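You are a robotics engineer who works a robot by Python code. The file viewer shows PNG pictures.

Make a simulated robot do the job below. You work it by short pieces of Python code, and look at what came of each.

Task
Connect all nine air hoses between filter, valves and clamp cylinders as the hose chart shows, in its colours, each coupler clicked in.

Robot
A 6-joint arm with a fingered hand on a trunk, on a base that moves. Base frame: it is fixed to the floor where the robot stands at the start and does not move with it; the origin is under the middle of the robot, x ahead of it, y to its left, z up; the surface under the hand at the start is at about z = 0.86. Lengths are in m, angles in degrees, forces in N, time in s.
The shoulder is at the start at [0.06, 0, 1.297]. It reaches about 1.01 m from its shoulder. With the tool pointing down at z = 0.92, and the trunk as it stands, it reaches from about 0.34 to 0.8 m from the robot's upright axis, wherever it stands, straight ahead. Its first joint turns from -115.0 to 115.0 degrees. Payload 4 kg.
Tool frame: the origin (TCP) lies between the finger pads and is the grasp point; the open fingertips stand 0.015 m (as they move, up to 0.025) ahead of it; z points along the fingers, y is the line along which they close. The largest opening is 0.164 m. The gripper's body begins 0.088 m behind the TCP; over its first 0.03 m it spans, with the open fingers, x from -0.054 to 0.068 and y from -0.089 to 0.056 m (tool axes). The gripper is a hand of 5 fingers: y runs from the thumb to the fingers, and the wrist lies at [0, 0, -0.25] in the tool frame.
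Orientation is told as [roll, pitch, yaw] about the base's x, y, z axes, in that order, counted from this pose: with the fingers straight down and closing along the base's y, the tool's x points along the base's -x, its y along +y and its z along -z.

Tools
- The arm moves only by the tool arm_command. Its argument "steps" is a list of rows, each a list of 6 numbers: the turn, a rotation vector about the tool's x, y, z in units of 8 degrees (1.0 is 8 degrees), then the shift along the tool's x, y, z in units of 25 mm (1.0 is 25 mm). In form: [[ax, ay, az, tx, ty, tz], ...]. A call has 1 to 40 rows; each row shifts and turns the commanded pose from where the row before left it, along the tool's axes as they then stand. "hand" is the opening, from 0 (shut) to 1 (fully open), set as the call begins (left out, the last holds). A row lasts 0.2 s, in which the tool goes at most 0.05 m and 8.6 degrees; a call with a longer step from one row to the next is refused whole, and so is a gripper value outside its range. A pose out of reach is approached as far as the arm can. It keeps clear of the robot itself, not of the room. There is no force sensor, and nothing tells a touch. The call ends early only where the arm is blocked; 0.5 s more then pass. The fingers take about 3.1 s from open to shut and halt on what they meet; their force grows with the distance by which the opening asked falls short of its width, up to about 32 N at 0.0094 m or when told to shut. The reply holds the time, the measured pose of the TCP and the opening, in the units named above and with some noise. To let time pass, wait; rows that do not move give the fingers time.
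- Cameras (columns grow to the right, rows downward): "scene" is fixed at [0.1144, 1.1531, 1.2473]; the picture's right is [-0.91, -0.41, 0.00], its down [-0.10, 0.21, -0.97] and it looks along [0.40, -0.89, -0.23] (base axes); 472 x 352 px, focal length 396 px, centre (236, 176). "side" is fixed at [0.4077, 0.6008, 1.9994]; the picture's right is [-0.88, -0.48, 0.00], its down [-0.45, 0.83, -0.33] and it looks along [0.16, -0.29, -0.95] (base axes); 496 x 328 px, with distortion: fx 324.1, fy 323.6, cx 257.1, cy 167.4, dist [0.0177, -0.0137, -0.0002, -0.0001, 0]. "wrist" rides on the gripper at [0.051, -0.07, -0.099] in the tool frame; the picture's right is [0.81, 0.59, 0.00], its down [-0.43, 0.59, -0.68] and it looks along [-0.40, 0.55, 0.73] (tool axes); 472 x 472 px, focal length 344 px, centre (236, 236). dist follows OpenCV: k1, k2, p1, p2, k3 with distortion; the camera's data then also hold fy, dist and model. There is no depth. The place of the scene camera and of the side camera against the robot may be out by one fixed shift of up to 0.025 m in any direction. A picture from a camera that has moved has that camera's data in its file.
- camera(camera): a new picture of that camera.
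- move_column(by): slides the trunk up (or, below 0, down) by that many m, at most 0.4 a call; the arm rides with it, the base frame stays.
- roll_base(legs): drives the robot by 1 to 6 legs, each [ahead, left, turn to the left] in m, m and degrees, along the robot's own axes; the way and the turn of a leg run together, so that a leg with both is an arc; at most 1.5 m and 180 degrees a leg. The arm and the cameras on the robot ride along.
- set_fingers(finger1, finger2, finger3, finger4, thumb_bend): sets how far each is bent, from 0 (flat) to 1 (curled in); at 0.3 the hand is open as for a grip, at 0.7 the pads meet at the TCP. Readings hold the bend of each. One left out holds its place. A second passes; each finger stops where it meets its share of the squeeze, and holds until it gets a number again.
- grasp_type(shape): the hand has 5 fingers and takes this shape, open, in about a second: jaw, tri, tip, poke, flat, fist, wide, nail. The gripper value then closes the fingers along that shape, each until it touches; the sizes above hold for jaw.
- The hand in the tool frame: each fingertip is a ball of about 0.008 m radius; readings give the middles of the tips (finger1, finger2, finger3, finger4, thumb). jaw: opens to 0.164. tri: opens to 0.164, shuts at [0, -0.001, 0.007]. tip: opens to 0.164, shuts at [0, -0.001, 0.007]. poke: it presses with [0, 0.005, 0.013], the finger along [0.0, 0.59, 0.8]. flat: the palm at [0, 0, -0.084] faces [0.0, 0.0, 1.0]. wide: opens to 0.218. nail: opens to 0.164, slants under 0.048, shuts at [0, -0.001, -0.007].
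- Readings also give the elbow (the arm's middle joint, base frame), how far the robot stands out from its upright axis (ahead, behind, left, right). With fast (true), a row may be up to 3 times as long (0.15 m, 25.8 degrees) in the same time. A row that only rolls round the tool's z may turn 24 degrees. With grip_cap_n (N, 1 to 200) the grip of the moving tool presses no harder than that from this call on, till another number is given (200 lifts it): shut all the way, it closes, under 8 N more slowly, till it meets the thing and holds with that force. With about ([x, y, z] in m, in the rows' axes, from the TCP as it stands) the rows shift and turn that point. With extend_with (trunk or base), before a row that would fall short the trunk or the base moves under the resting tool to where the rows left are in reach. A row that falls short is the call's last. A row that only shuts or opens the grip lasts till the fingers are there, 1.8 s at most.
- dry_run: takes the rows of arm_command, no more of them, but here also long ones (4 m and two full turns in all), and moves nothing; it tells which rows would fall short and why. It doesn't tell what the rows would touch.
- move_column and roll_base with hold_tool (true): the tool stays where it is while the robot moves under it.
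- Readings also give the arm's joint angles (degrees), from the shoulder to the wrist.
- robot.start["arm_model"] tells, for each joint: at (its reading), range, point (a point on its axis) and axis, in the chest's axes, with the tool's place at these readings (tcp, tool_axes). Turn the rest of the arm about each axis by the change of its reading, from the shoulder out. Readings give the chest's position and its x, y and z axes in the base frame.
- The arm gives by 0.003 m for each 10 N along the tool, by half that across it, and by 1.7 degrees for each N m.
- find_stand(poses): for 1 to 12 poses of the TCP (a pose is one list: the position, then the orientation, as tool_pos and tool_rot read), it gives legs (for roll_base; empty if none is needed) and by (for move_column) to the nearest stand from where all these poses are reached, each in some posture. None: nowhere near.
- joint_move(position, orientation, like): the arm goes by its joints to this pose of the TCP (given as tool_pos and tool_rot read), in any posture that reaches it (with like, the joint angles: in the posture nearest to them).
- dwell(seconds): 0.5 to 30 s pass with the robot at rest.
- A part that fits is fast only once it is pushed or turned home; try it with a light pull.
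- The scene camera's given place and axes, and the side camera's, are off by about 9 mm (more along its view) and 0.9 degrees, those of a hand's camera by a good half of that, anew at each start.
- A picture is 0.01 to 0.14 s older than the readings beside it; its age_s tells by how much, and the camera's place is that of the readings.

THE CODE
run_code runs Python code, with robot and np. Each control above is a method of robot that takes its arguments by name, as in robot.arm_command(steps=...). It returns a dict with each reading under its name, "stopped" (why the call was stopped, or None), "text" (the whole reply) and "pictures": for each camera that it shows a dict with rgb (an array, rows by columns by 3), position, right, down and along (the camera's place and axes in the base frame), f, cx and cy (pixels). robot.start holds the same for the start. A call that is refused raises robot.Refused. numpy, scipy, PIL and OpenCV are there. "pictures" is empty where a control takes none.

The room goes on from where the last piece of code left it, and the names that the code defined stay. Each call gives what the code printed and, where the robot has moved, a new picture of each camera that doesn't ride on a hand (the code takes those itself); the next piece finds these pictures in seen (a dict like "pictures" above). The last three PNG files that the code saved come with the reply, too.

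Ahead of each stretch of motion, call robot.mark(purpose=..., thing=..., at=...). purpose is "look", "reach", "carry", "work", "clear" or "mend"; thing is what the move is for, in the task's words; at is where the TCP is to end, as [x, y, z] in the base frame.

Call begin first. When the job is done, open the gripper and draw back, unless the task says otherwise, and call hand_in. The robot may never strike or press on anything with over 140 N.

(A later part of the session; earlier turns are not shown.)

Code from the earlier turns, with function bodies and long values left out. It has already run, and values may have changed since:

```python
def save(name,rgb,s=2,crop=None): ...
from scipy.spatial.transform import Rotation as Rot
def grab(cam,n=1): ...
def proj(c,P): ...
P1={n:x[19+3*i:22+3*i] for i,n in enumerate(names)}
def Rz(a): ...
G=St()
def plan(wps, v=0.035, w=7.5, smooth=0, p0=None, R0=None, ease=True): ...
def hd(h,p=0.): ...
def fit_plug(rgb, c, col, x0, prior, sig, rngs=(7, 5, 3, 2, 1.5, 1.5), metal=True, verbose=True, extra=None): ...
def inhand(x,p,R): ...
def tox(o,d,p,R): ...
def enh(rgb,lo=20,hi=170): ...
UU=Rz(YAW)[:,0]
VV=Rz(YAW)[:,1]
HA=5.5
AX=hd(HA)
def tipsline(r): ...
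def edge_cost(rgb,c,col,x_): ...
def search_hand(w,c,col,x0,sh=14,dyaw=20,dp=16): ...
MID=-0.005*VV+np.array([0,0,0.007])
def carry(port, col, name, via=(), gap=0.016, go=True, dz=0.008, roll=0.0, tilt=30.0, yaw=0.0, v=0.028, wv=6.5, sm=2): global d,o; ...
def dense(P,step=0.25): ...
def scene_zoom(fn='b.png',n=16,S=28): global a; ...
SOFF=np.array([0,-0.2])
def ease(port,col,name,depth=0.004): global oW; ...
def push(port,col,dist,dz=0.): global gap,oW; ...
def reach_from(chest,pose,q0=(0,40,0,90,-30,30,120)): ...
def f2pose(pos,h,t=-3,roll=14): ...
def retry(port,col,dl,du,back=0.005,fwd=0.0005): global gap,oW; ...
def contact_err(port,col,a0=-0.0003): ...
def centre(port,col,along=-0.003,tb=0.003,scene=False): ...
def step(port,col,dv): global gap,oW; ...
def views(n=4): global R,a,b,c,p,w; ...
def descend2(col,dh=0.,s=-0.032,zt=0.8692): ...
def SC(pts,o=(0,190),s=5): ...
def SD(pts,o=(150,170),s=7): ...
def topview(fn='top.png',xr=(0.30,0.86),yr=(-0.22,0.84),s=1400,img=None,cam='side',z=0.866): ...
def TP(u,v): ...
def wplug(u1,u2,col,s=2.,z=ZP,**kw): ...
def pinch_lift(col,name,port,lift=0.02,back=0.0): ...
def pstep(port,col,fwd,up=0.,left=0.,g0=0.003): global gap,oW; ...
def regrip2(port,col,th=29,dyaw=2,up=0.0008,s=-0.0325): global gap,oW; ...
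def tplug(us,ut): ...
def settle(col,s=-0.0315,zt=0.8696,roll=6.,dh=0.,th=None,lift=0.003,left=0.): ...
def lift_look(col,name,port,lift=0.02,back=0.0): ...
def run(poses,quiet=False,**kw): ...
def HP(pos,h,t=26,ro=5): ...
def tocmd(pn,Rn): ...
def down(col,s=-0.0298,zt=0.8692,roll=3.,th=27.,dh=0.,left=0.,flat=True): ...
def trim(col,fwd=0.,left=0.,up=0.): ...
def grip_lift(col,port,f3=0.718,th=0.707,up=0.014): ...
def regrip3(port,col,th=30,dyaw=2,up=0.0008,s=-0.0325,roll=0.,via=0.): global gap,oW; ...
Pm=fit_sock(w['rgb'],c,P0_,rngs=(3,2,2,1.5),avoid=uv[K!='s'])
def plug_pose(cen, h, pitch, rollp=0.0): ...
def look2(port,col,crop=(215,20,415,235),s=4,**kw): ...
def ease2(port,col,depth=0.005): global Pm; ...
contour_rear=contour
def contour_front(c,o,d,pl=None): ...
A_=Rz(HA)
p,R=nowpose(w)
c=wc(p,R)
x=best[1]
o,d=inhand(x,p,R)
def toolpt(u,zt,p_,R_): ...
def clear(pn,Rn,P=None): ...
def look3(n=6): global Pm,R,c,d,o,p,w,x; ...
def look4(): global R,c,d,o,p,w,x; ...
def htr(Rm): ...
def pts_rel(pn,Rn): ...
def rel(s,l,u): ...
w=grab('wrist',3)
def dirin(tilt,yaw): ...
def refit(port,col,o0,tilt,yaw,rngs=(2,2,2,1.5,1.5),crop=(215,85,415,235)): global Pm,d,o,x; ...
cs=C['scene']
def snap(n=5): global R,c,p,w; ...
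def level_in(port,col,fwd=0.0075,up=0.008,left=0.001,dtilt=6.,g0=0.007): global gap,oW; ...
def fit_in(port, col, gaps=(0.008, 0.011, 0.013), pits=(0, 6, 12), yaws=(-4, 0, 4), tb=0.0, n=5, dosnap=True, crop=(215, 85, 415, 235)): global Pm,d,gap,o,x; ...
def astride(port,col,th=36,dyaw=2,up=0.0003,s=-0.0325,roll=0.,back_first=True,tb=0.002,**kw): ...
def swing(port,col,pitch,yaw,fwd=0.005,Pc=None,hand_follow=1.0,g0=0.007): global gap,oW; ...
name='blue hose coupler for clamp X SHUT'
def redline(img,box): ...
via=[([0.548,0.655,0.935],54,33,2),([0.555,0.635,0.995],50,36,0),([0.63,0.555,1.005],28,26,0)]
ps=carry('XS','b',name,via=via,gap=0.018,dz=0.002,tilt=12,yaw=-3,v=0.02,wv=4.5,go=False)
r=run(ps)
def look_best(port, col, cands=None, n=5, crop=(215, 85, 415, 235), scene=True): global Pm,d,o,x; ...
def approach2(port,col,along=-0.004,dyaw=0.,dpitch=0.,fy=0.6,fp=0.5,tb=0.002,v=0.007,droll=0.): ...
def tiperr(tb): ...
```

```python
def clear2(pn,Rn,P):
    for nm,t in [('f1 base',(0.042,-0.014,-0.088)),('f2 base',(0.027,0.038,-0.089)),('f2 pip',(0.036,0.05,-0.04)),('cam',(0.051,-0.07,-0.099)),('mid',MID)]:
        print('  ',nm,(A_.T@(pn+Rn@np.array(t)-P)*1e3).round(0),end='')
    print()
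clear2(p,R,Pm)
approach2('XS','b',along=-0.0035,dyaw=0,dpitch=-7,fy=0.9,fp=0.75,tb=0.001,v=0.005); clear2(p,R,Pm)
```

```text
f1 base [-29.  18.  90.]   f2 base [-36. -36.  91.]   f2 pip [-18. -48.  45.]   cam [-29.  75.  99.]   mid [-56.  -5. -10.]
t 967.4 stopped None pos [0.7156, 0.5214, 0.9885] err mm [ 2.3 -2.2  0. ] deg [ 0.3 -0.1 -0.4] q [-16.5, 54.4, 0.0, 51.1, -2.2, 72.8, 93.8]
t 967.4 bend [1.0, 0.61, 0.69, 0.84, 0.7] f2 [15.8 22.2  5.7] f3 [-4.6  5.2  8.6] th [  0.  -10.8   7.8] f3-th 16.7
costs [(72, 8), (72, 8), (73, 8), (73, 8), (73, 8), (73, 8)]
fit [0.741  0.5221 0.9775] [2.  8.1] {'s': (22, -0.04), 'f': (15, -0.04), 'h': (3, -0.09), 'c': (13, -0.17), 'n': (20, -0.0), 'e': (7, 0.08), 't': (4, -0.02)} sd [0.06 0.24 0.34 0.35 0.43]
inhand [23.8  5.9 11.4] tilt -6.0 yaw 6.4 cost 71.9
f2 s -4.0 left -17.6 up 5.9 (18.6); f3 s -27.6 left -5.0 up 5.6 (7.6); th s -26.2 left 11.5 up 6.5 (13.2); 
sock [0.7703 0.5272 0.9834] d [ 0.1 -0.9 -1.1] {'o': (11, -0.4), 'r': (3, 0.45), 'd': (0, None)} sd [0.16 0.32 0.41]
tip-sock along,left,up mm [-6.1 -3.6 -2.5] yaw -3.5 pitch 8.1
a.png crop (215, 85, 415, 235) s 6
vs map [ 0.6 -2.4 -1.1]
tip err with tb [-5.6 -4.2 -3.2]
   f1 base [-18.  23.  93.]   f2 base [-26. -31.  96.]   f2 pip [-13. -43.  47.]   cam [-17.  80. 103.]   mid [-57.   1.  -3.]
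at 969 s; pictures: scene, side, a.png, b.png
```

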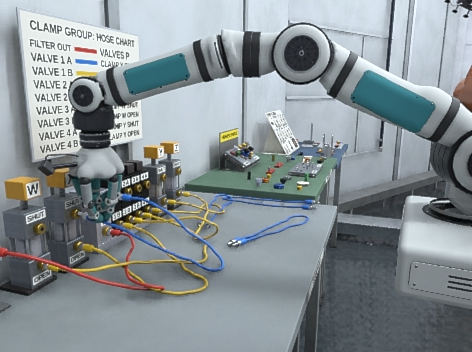

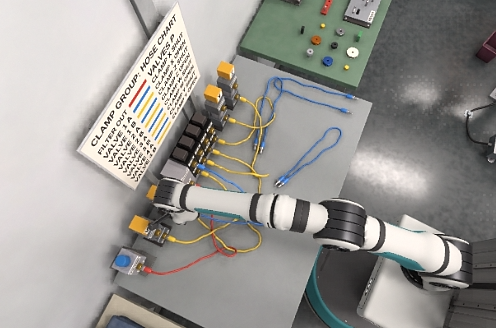

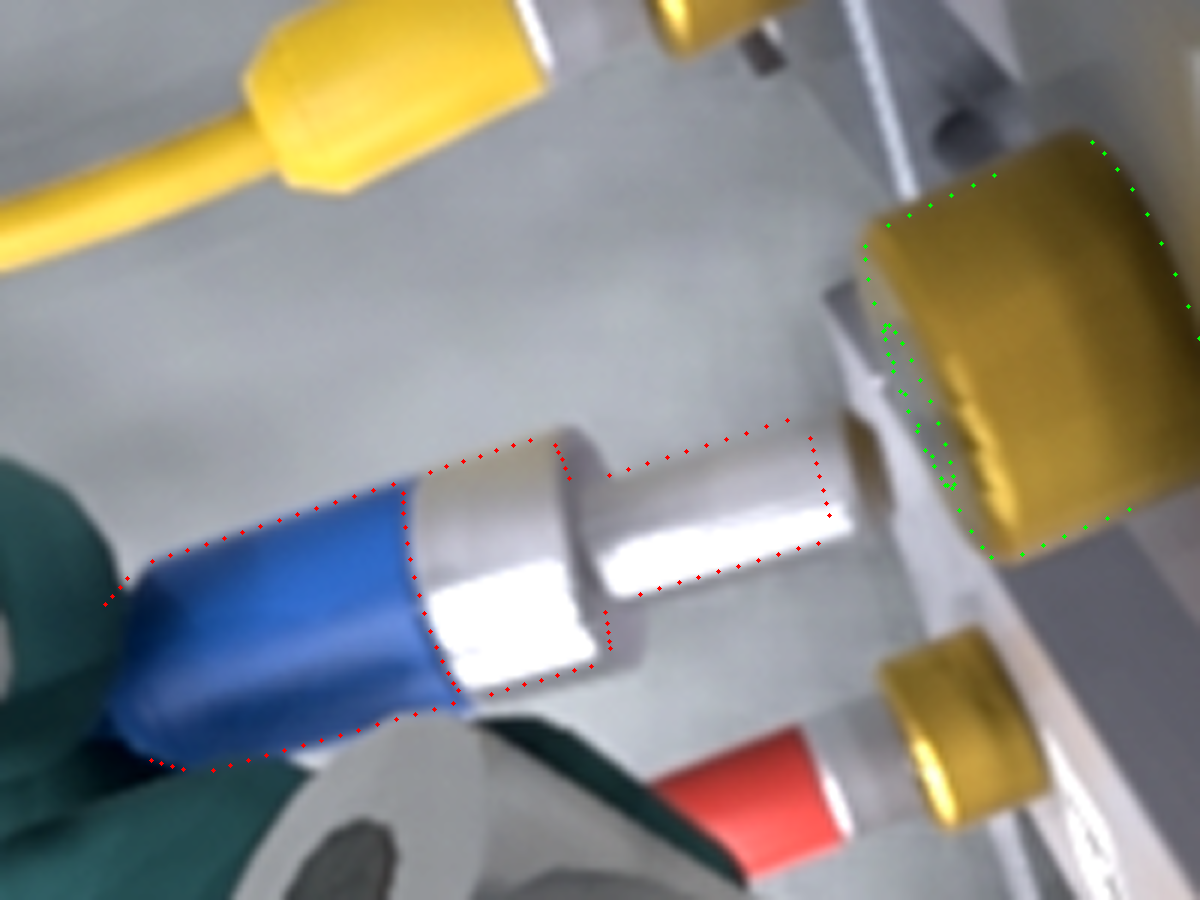

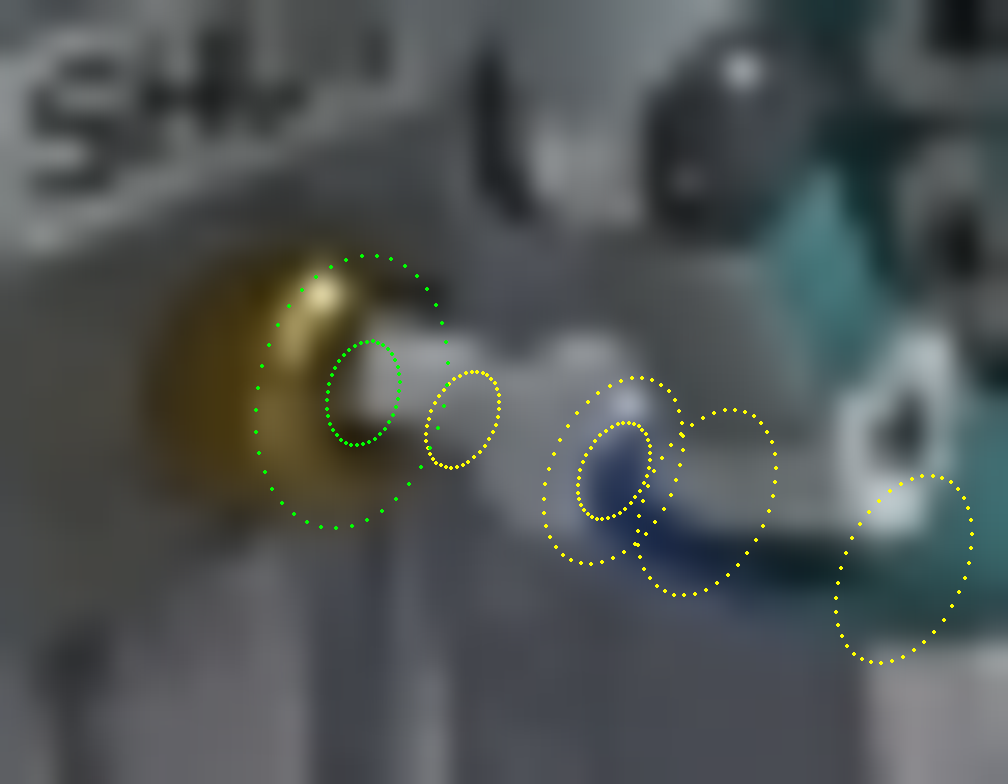

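```python
contour=contour_front
res=[]
for o0,t_,y_ in [((26,2,7),-8,9),((26.5,1,5),-12,10),((27,2,6),-12,7),((26,3,8),-10,7),((27,0,3),-16,10)]:
    x0=tox(np.array(o0)*1e-3,dirin(t_,y_),p,R); x1=search_hand(w,c,'b',x0,sh=10,dyaw=4,dp=0)
    y=fit_plug(w['rgb'],c,'b',x1,x1,np.array([.01,.01,.01,15,15]),rngs=(4,3,2,2,1.5),verbose=False); res.append((edge_cost(w['rgb'],c,'b',y),y)); print(round(res[-1][0],1),y.round(4))
res.sort(key=lambda a_:a_[0]); o,d=inhand(res[0][1],p,R)
refit('XS','b',o*1e3,np.degrees(np.arctan2(d[2],d@UU)),np.degrees(np.arcsin(-d@VV)),rngs=(2,1.5,1.5)); Pfit=Pm.copy()
# slide the socket along its ray to the known height
vv=Pm-c['t']; Pm=Pm+vv*(0.9848-Pm[2])/vv[2]; print(Pm); e=tiperr(0.0); z_=scene_zoom()
```

```text
59.3 [ 0.7422  0.5265  0.9843  6.1398 14.431 ]
71.3 [ 0.7423  0.5259  0.9835  7.5099 16.4196]
75.6 [ 0.7423  0.5256  0.9831  7.8862 16.9371]
68.8 [ 0.742   0.5264  0.9842  5.2501 13.2583]
75.5 [ 0.7423  0.5256  0.983   7.9585 17.0133]
fit [0.7423 0.5266 0.9844] [ 6.7 15.1] {'s': (20, 0.2), 'f': (17, 0.03), 'h': (0, None), 'c': (14, 0.18), 'n': (18, -0.37), 'e': (23, -0.08), 't': (8, -0.12)} sd [0.04 0.16 0.22 0.27 0.33]
inhand [26.4  2.2  4.4] tilt -13.3 yaw 10.6 cost 56.7
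f2 s -8.1 left -21.2 up -0.4 (21.2); f3 s -30.6 left -7.0 up 2.5 (7.4); th s -27.9 left 9.4 up 3.4 (10.0); 
sock [0.7703 0.5272 0.9834] d [ 0.1 -0.9 -1.1] {'o': (11, -0.4), 'r': (3, 0.45), 'd': (0, None)} sd [0.16 0.32 0.41]
tip-sock along,left,up mm [-4.8  2.6  7.3] yaw 1.2 pitch 15.1
a.png crop (215, 85, 415, 235) s 6
[0.769997   0.52817673 0.9848    ]
tip err with tb [-4.1  1.6  6. ]
at 969 s; pictures: a.png, b.png
```

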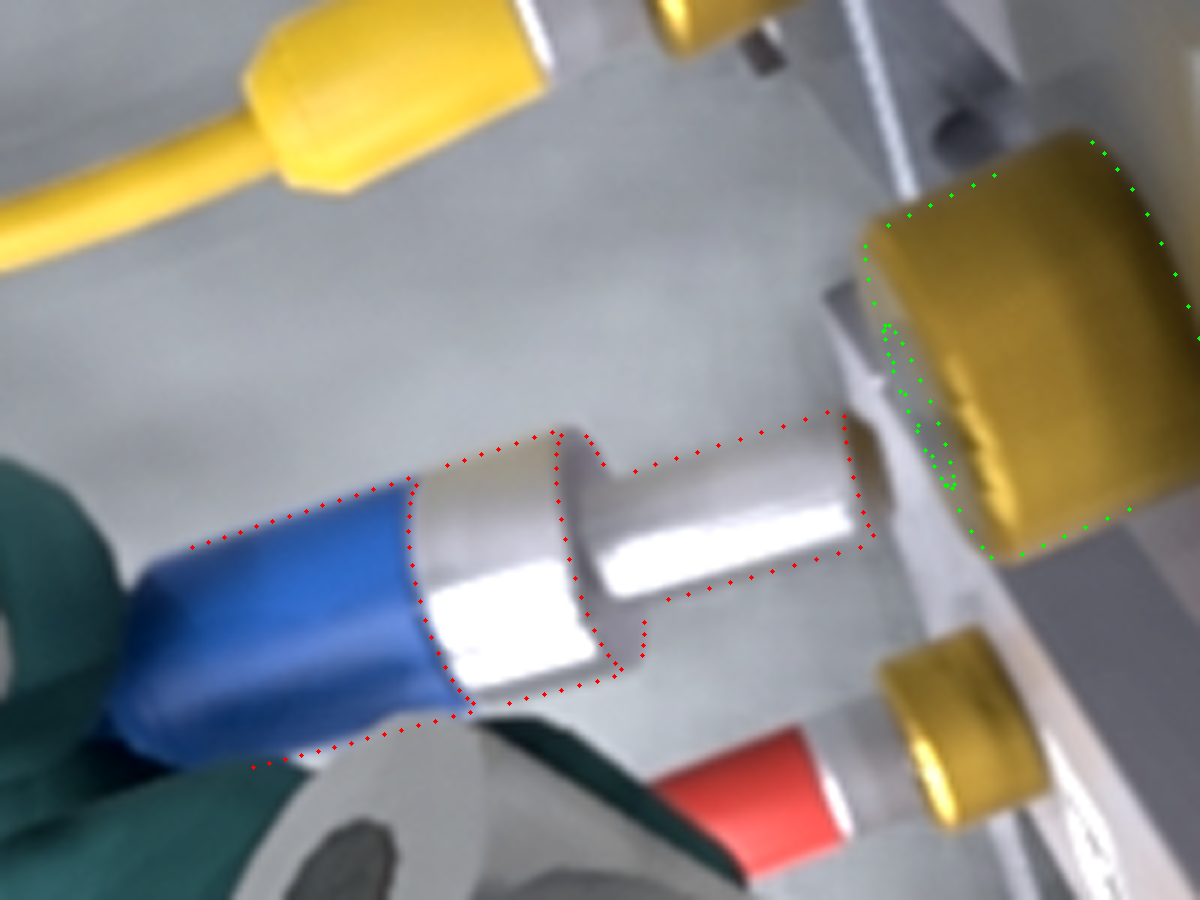

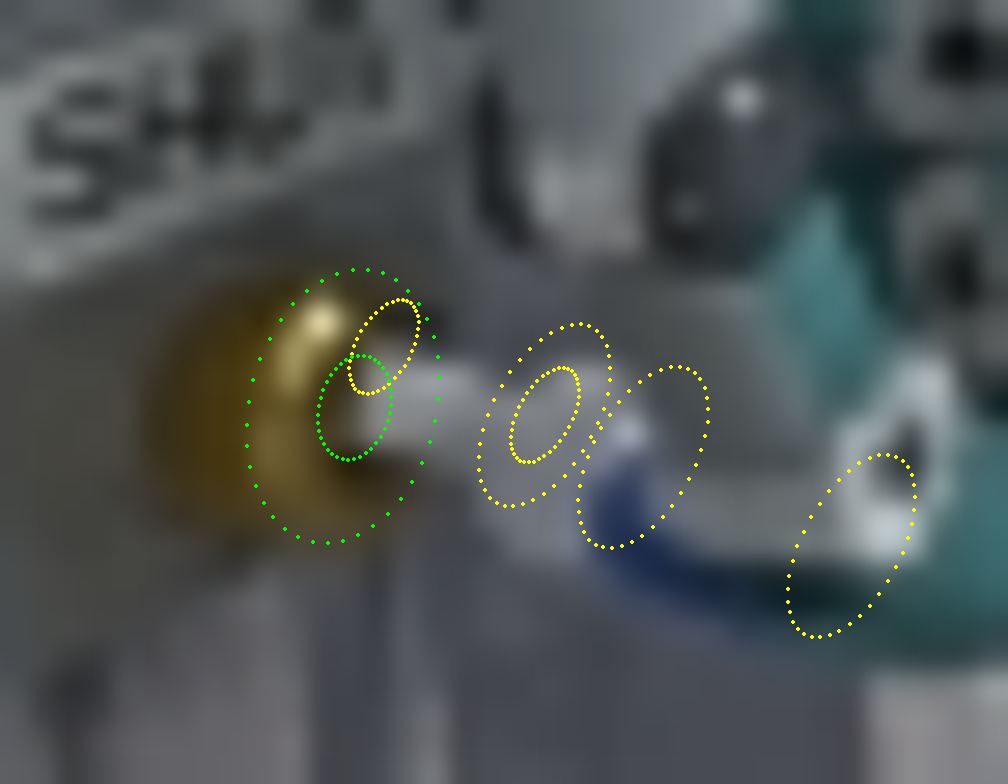

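```python
a=grab('scene',24); f=a['rgb'].astype(np.float32); u=proj(cs,Pm)[0]; x0_,y0_=int(u[0]),int(u[1])
L=f.mean(2); Yb_=f[...,0]-f[...,2]
print('    ',np.arange(x0_-8,x0_+14))
for yy in range(y0_-7,y0_+10): print(yy,L[yy,x0_-8:x0_+14].round(0).astype(int))
print('R-B')
for yy in range(y0_-7,y0_+10): print(yy,Yb_[yy,x0_-8:x0_+14].round(0).astype(int))
dd=hd(*x[3:]); v=x[:3]+0.02*dd-c['t']; v/=np.linalg.norm(v); print('ray',A_.T@v)
for dl in (0,0.002,0.004): print(dl,[ (proj(cs,x[:3]+s*dd+dl*v)[0]+SOFF-0.5).round(2).tolist() for s in (0.024,0.020,0.016,0.0045,-0.004)])
print('sock',[(proj(cs,Pm+AX*s)[0]+SOFF-0.5).round(2).tolist() for s in (0,0.005,0.01)])
```

```text
[69 70 71 72 73 74 75 76 77 78 79 80 81 82 83 84 85 86 87 88 89 90]
206 [103 114 111  91  79  63  60  69  71  69  66  71  83  39  51 127 125 122 101  43  68  56]
207 [113  93  73  62  57  52  53  58  59  62  61  64  80  67  44  80 110 112 111  46  34  44]
208 [72 68 63 66 61 54 51 52 53 58 62 64 74 83 81 77 87 76 72 61 50 54]
209 [61 61 62 53 45 42 46 85 50 50 56 62 71 81 82 83 79 72 73 77 85 97]
210 [ 64  61  52  44  44  41  95 194  86  43  39  41  69  79  77  77  77  71  73  76  79  87]
211 [ 63  57  43  44  44  62 131 101  54  91  88  67  75  77  73  76  84  82  72  73  77  83]
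212 [ 65  51  42  46  49  71 117  54  52 132 145 152 140 100  83 107 143 137  97  73  76  81]
213 [ 66  45  43  46  48  66  73  44  67 130 138 138 132 126 129 129 131 129 120  76  73  78]
214 [ 65  45  43  46  51  82  74  55  71 120 124 118 112 114 122 125 119 130 165  97  74  76]
215 [ 64  49  44  46  49  79  74  52  29  43  63  85  97 107 114 119 120 125  97  91  80  75]
216 [ 60  54  49  48  50  65  70  59  45  44  55  66  73 107 115 114 115  83  70 104 103 100]
217 [ 64  56  50  51  53  56  64  67  62  58  67  70  71 100 115 117 117  65  62  95 110 109]
218 [ 68  66  63  56  46  56  67  66  66  59  73  71  69  77 106 115 118  68  51  55  77  96]
219 [68 67 63 59 61 82 78 76 72 59 79 72 71 79 83 87 90 81 61 47 44 42]
220 [ 68  68  69  76  90 100  85  77  74  63  84  74  73  81  81  77  77  78  75  70  58  48]
221 [69 70 79 82 90 98 90 74 72 67 88 76 74 82 84 77 72 71 75 80 81 77]
222 [ 73  74  83  87  90 101  94  72  71  68  89  83  74  74  75  73  71  68  72  78  78  79]
R-B
206 [-3 -3 -3 -3 -3 -2 -3 -4 -5 -6 -6 -6 -6 -6 -5 -6 -5 -4 -4 -4 -4 -6]
207 [-3 -3 -3 -3 -1  0  0  0 -1 -3 -4 -5 -7 -7 -6 -6 -5 -4 -4 -3 -4 -8]
208 [-1 -2 -1  2  6 10 13 14 11  6  2 -3 -6 -8 -8 -8 -6 -5 -4 -4 -4 -7]
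209 [ 2  3  6 13 21 30 37 39 30 18  7  0 -6 -9 -9 -9 -8 -6 -5 -4 -5 -8]
210 [ 4  8 17 28 39 50 59 59 43 22  9  0 -5 -9 -9 -9 -8 -6 -5 -5 -5 -7]
211 [ 6 14 27 39 51 61 68 61 38 15  3 -4 -7 -9 -9 -9 -8 -7 -5 -6 -5 -7]
212 [ 8 19 34 46 55 63 65 50 25  5 -3 -7 -8 -9 -8 -9 -8 -7 -7 -6 -6 -7]
213 [ 11  23  38  49  57  62  58  42  18   2  -5  -7  -7  -8  -8  -8  -8 -11 -12 -10  -8  -7]
214 [ 13  24  39  50  57  61  56  40  18   6  -1  -4  -6  -7  -8  -9 -11 -18 -20 -16  -9  -8]
215 [ 11  22  36  49  56  60  56  43  27  15   8   0  -6  -8  -9 -10 -16 -26 -31 -21 -11  -7]
216 [  8  16  30  41  49  53  52  46  36  26  15   2  -6  -9  -9 -12 -21 -35 -40 -26 -13  -7]
217 [  4  10  19  27  33  36  39  38  34  24  11  -1  -8 -10 -11 -13 -23 -40 -46 -34 -18 -11]
218 [  3   5   8  12  14  15  17  19  18  11   1  -6  -9 -11 -12 -14 -23 -39 -48 -42 -29 -19]
219 [  3   3   1   1   1   1   1   1   0  -3  -7 -10 -10 -11 -11 -12 -19 -31 -42 -43 -38 -31]
220 [  2   1  -1  -3  -3  -4  -5  -6  -8  -9 -10 -10 -10 -10 -10 -11 -14 -21 -28 -34 -36 -35]
221 [ -1  -3  -3  -4  -3  -4  -6  -8 -10 -11 -10 -10 -10 -10 -11 -11 -11 -13 -17 -21 -25 -28]
222 [ -4  -4  -4  -4  -3  -3  -6  -8  -9 -10 -10  -9  -9  -9 -10 -10 -10 -10 -12 -13 -15 -17]
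ray [ 0.06147678 -0.59716138 -0.79976177]
0 [[78.19, 210.88], [79.73, 211.53], [81.28, 212.19], [85.74, 214.09], [89.05, 215.5]]
0.002 [[78.59, 211.43], [80.13, 212.08], [81.67, 212.74], [86.12, 214.63], [89.43, 216.04]]
0.004 [[78.99, 211.98], [80.52, 212.63], [82.06, 213.29], [86.51, 215.18], [89.81, 216.59]]
sock [[77.17, 213.06], [75.27, 212.8], [73.38, 212.54]]
at 969 s; pictures: none, as the robot has not moved
```

```python
e=tiperr(0.0043)
def enter(e,depth=0.003):
    robot.mark(purpose='work',thing=name,at=[float(v) for v in G.p+AX*(0.016-e[0])])
    p1=G.p+A_@np.r_[max(0,-e[0]-0.003),-e[1:]]; p2=G.p+A_@(np.array([depth,0,0])-e)
    r=run(plan([(p1,G.R),(p2,G.R)],v=0.0022,smooth=0.3)); tipsline(r)
def again(port,col,rngs=(3,2,2,1.5,1.5)):
    oo=o*1e3; t_=np.degrees(np.arctan2(d[2],d@UU)); y_=np.degrees(np.arcsin(-d@VV)); snap(); refit(port,col,oo,t_,y_,rngs=rngs); scene_zoom()
enter(e,0.003); again('XS','b')
```

```text
tip err with tb [-4.5 -0.9  2.5]
t 970.5 stopped None pos [0.7218, 0.5248, 0.9845] err mm [ 1.2 -0.4 -1.5] deg [ 0.3  0.3 -0.2] q [-16.4, 56.5, 0.0, 47.9, -2.2, 74.1, 93.6]
t 970.5 bend [1.0, 0.61, 0.69, 0.84, 0.7] f2 [15.8 22.2  5.7] f3 [-4.6  5.2  8.6] th [-0.2 -5.7  1.7] f3-th 13.6
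fit [0.7489 0.5272 0.979 ] [ 6.7 15.3] {'s': (20, 0.01), 'f': (17, 0.04), 'h': (0, None), 'c': (14, -0.19), 'n': (19, 0.12), 'e': (24, 0.02), 't': (5, -0.93)} sd [0.05 0.21 0.29 0.28 0.34]
inhand [26.7  3.7  5.9] tilt -13.9 yaw 10.4 cost 58.9
f2 s -8.1 left -19.8 up 1.3 (19.9); f3 s -30.6 left -5.7 up 4.4 (7.2); th s -26.0 left 5.4 up 10.9 (12.2); 
sock [0.7695 0.5296 0.9852] d [-0.5  0.6  0.7] {'o': (12, -0.02), 'r': (2, 1.34), 'd': (0, None)} sd [0.1  0.23 0.31]
tip-sock along,left,up mm [2.3 0.1 0.2] yaw 1.2 pitch 15.3
a.png crop (215, 85, 415, 235) s 6
at 971 s; pictures: scene, side, a.png, b.png
```

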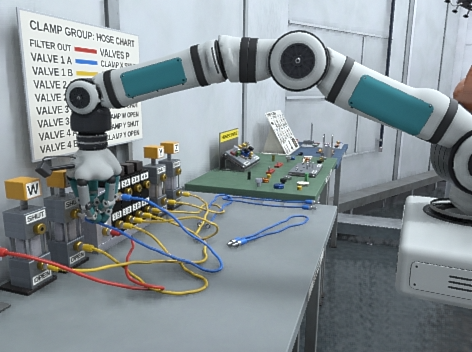

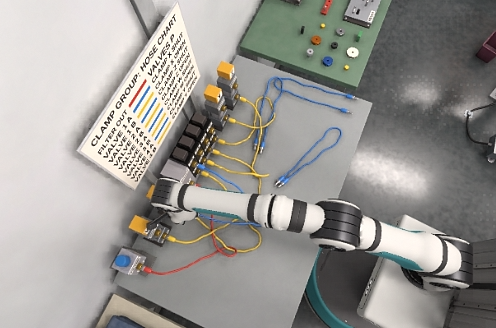

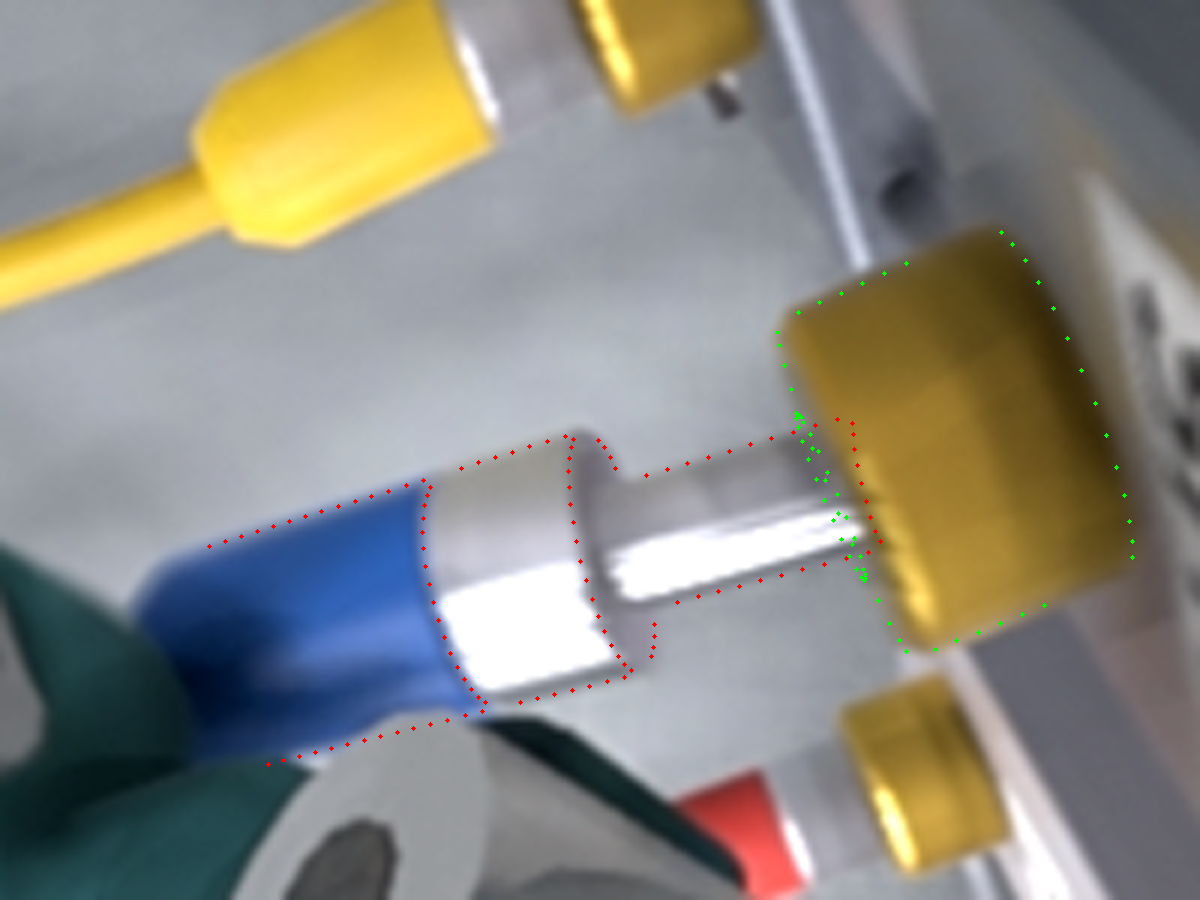

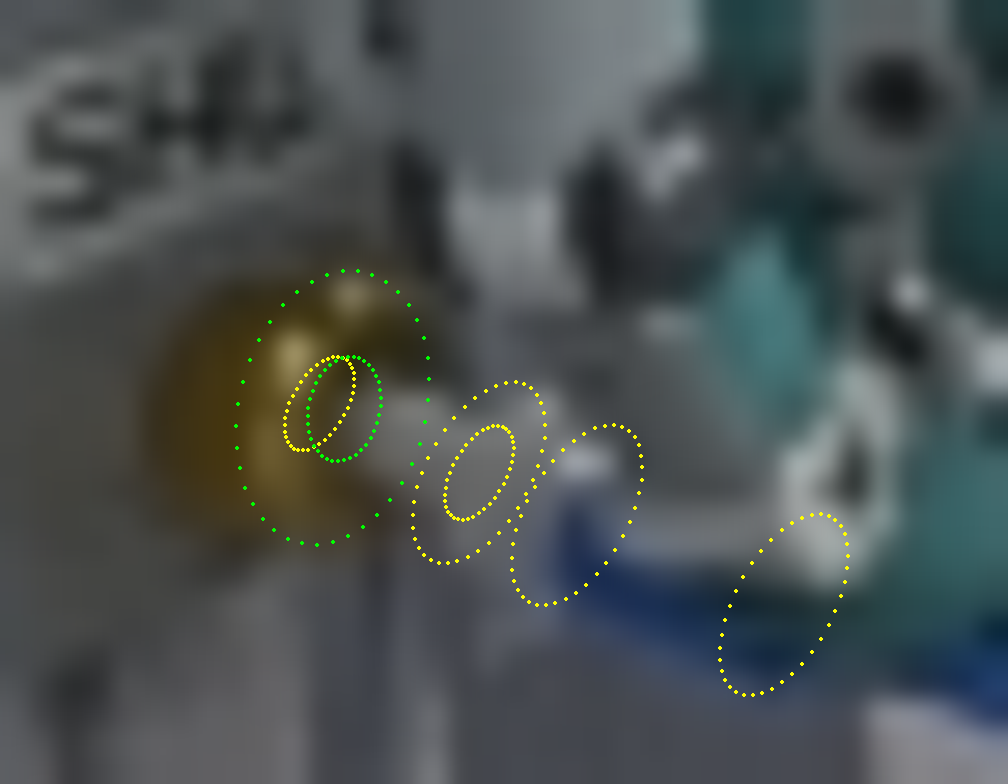

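```python
robot.mark(purpose='mend',thing=name,at=[float(v) for v in G.p-[0,0,0.005]])
r=robot.set_fingers(thumb_bend=0.668); G.last=r; tipsline(r); again('XS','b')
```

```text
t 972.3 bend [1.0, 0.61, 0.71, 0.84, 0.69] f2 [15.8 22.2  5.7] f3 [-3.4  0.   6.7] th [ -0.1 -12.7   2.6] f3-th 13.7
fit [0.7503 0.529  0.9826] [ 4.1 15. ] {'s': (0, None), 'f': (0, None), 'h': (0, None), 'c': (5, -0.3), 'n': (12, 0.22), 'e': (7, -0.27), 't': (4, 0.01)} sd [0.35 0.74 0.9  1.88 2.06]
inhand [26.8  1.6  3.1] tilt -13.1 yaw 8.1 cost 136.0
f2 s -7.8 left -22.1 up -1.6 (22.2); f3 s -30.1 left -3.6 up 3.1 (4.8); th s -28.1 left 9.3 up 7.3 (11.8); 
sock [0.7696 0.5289 0.9844] d [-0.1 -0.3 -0. ] {'o': (12, -0.13), 'r': (5, 0.76), 'd': (0, None)} sd [0.09 0.22 0.3 ]
tip-sock along,left,up mm [3.8 1.5 4.4] yaw -1.4 pitch 15.0
a.png crop (215, 85, 415, 235) s 6
at 972 s; pictures: scene, side, a.png, b.png
```

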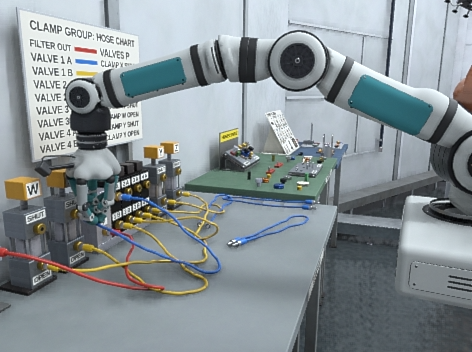

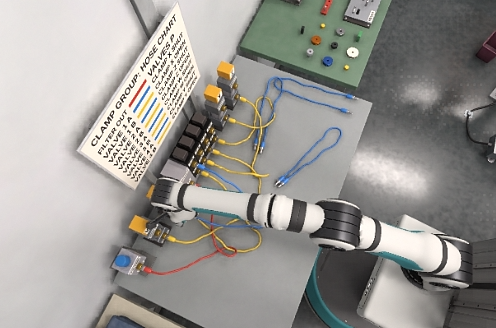

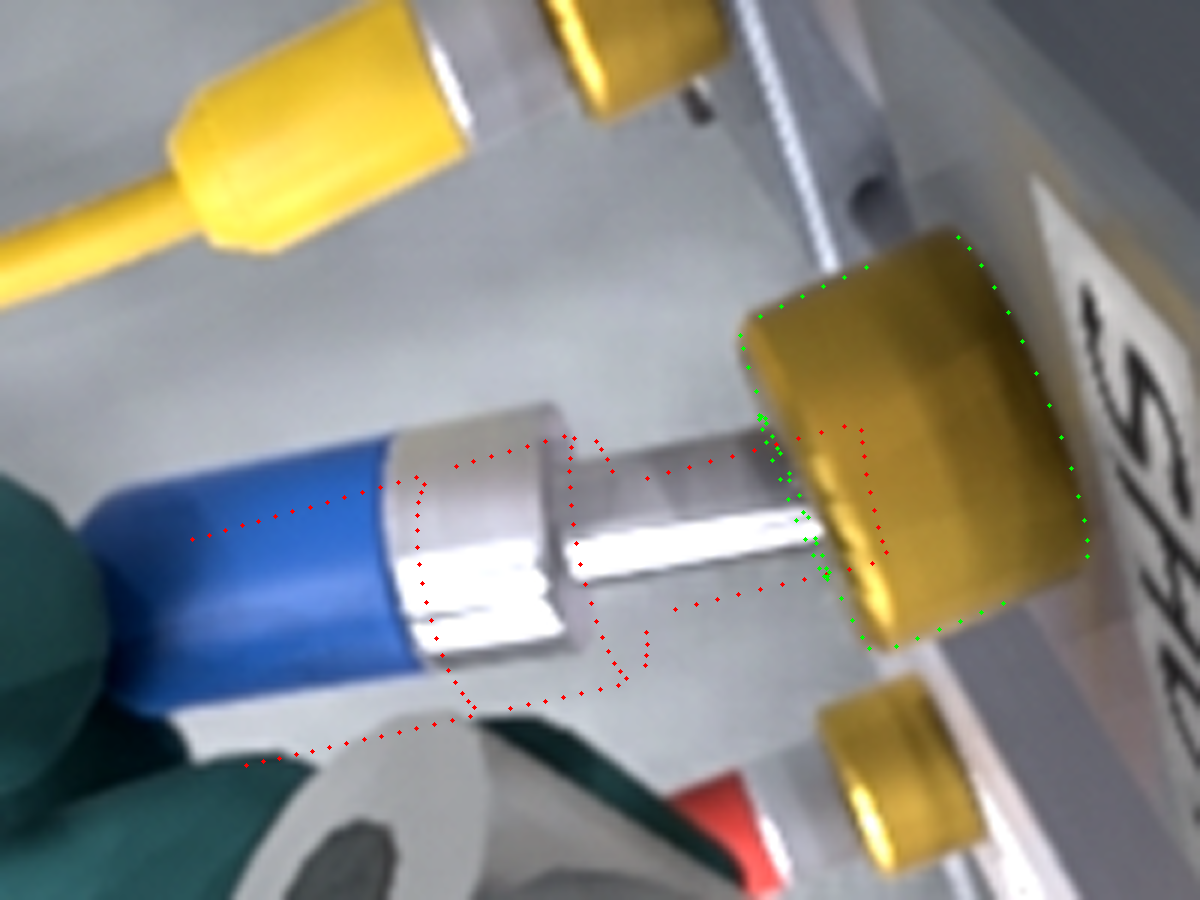

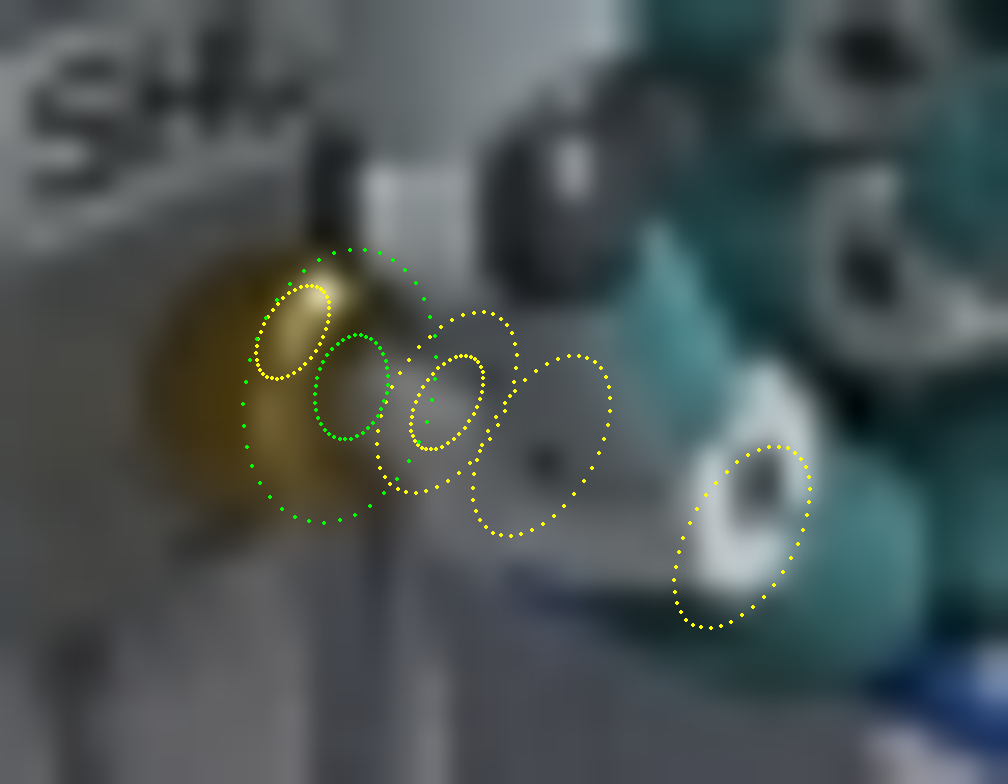

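```python
fit_in('XS','b',gaps=(0.011,0.013),pits=(10,15,19),yaws=(-9,-5,0),tb=0.0015,crop=(170,80,400,240)); print(Pm); z_=scene_zoom()
```

```text
IN XS gap 11.7 yaw -6.6 pitch 15.9 cost 22.2 inhand [25.2  0.7  7.9]
f2 s -3.0 left -23.2 up 2.7 (23.4); f3 s -26.8 left -6.8 up 7.7 (10.3); th s -25.9 left 6.3 up 11.9 (13.4); 
a.png crop (170, 80, 400, 240) s 5
[0.76963402 0.52887011 0.98442567]
at 972 s; pictures: a.png, b.png
```

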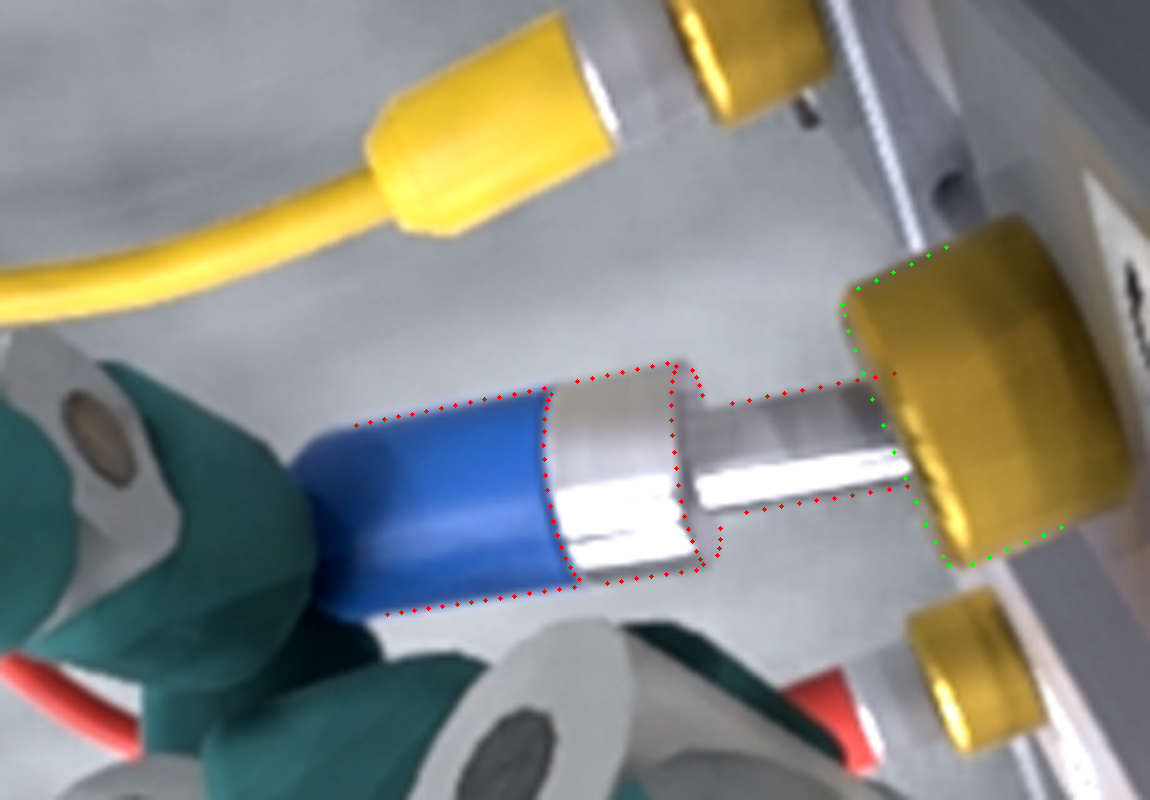

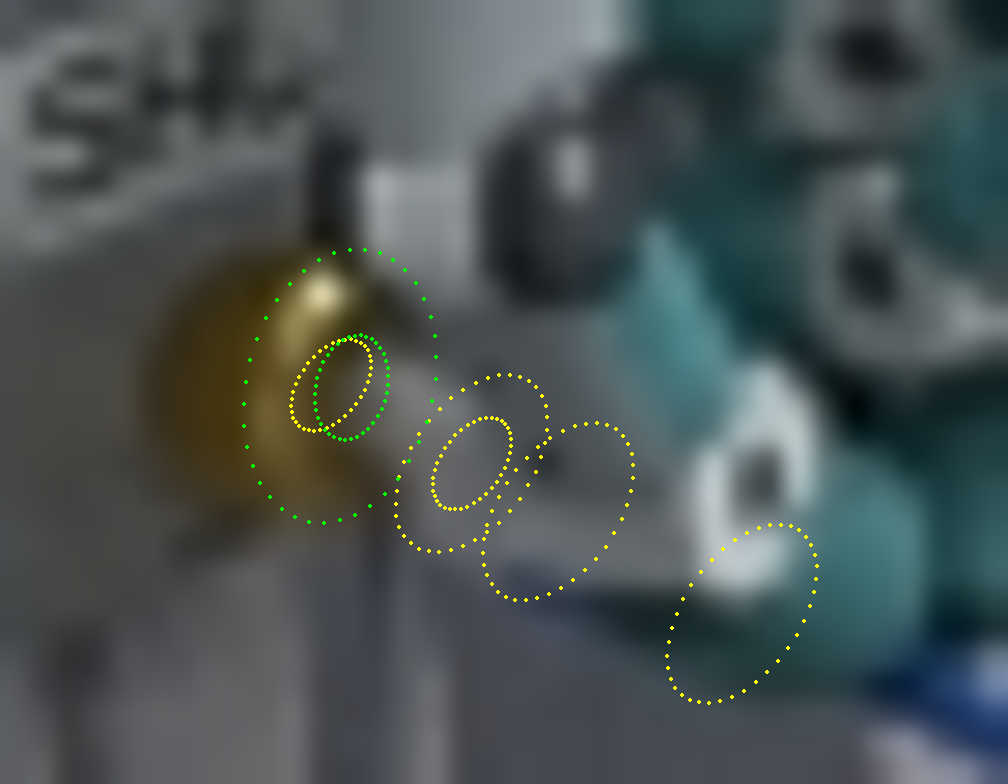

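```python
dd=hd(HA,16); upv=np.cross(dd,np.cross([0,0,1.],AX)); upv/=np.linalg.norm(upv); print(upv)
ps=plan([(G.p-upv*0.0072-dd*0.002,G.R)],v=0.004,smooth=0.2)
r=robot.set_fingers(finger3=0.676,thumb_bend=0.672); G.last=r; tipsline(r)
r=run(ps); tipsline(r)
fit_in('XS','b',gaps=(0.011,0.013),pits=(12,17),yaws=(-5,0,5),tb=0.0015,crop=(170,80,400,240)); z_=scene_zoom()
```

```text
[-0.27436838 -0.02641867  0.9612617 ]
t 973.6 bend [1.0, 0.61, 0.66, 0.84, 0.68] f2 [15.8 22.2  5.7] f3 [-9.8 11.9  7.3] th [  0.  -11.3   4.9] f3-th 25.3
t 974.8 stopped None pos [0.7231, 0.5254, 0.9764] err mm [ 2.4  0.2 -2.1] deg [ 0.4 -0.1 -0.2] q [-16.4, 56.8, 0.0, 48.3, -2.2, 73.2, 93.7]
t 974.8 bend [1.0, 0.61, 0.67, 0.84, 0.69] f2 [15.8 22.2  5.7] f3 [-8.3 11.4  6.4] th [ -0.3 -14.5   5.6] f3-th 27.1
IN XS gap -0.5 yaw -1.2 pitch -1.0 cost 80.7 inhand [37.3  5.  -5.8]
f2 s -17.9 left -20.4 up -12.2 (23.8); f3 s -43.3 left -13.6 up -14.3 (19.8); th s -39.5 left 13.2 up -13.6 (19.0); 
a.png crop (170, 80, 400, 240) s 5
at 975 s; pictures: scene, side, a.png, b.png
```

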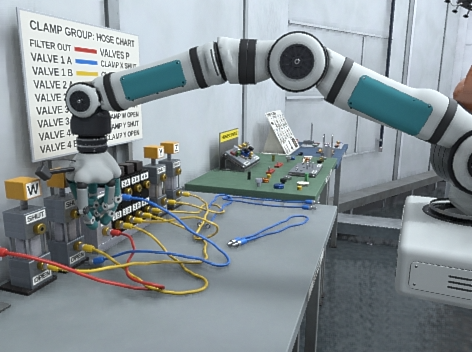

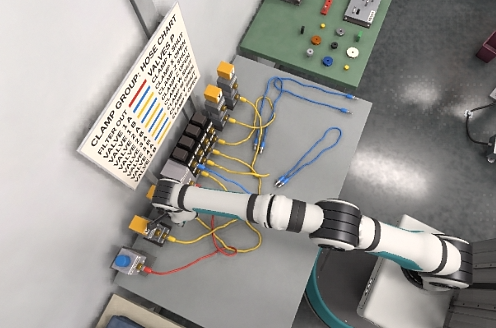

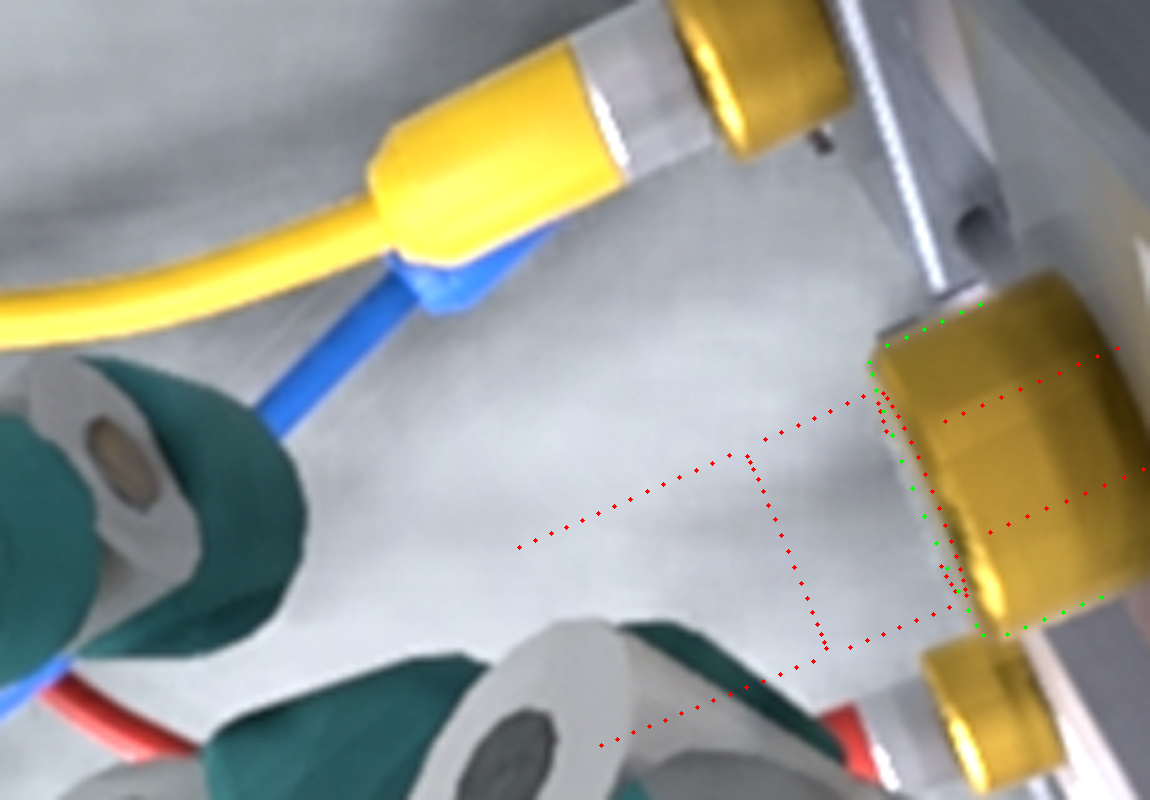

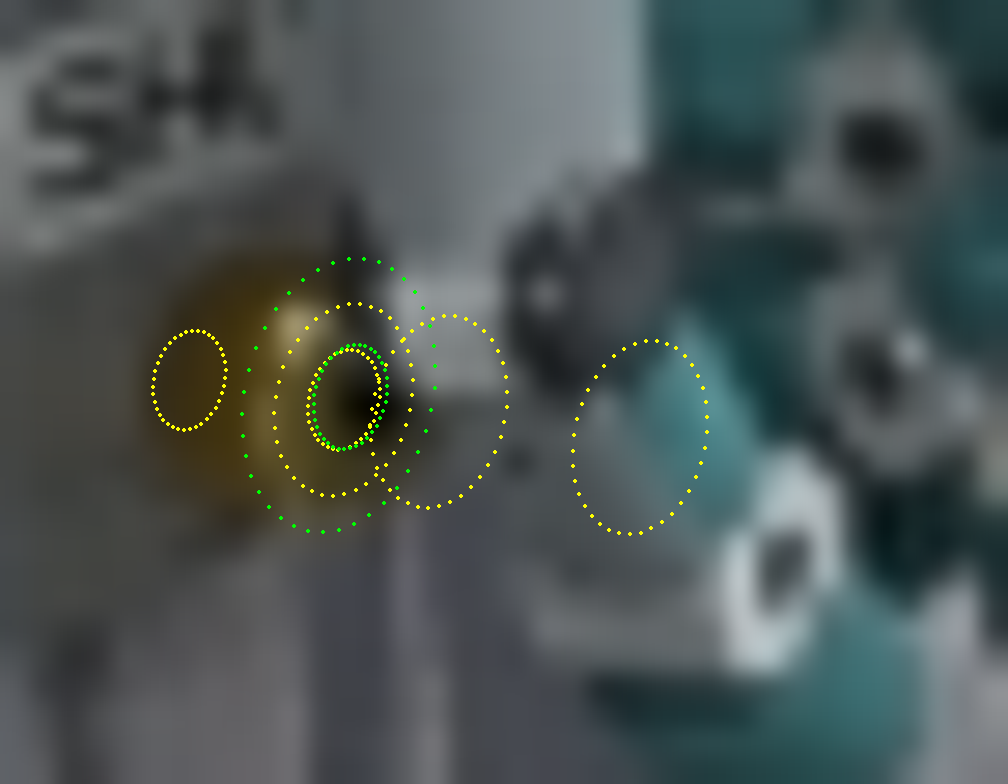

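```python
contour=contour_rear
snap(); save('a.png',enh(w['rgb'],5,220),2); a=grab('scene',8); save('b.png',a['rgb'],7,(30,180,250,310)); b=grab('side',8); save('c.png',b['rgb'],8,(150,140,290,260))
```

```text
at 975 s; pictures: a.png, b.png, c.png
```

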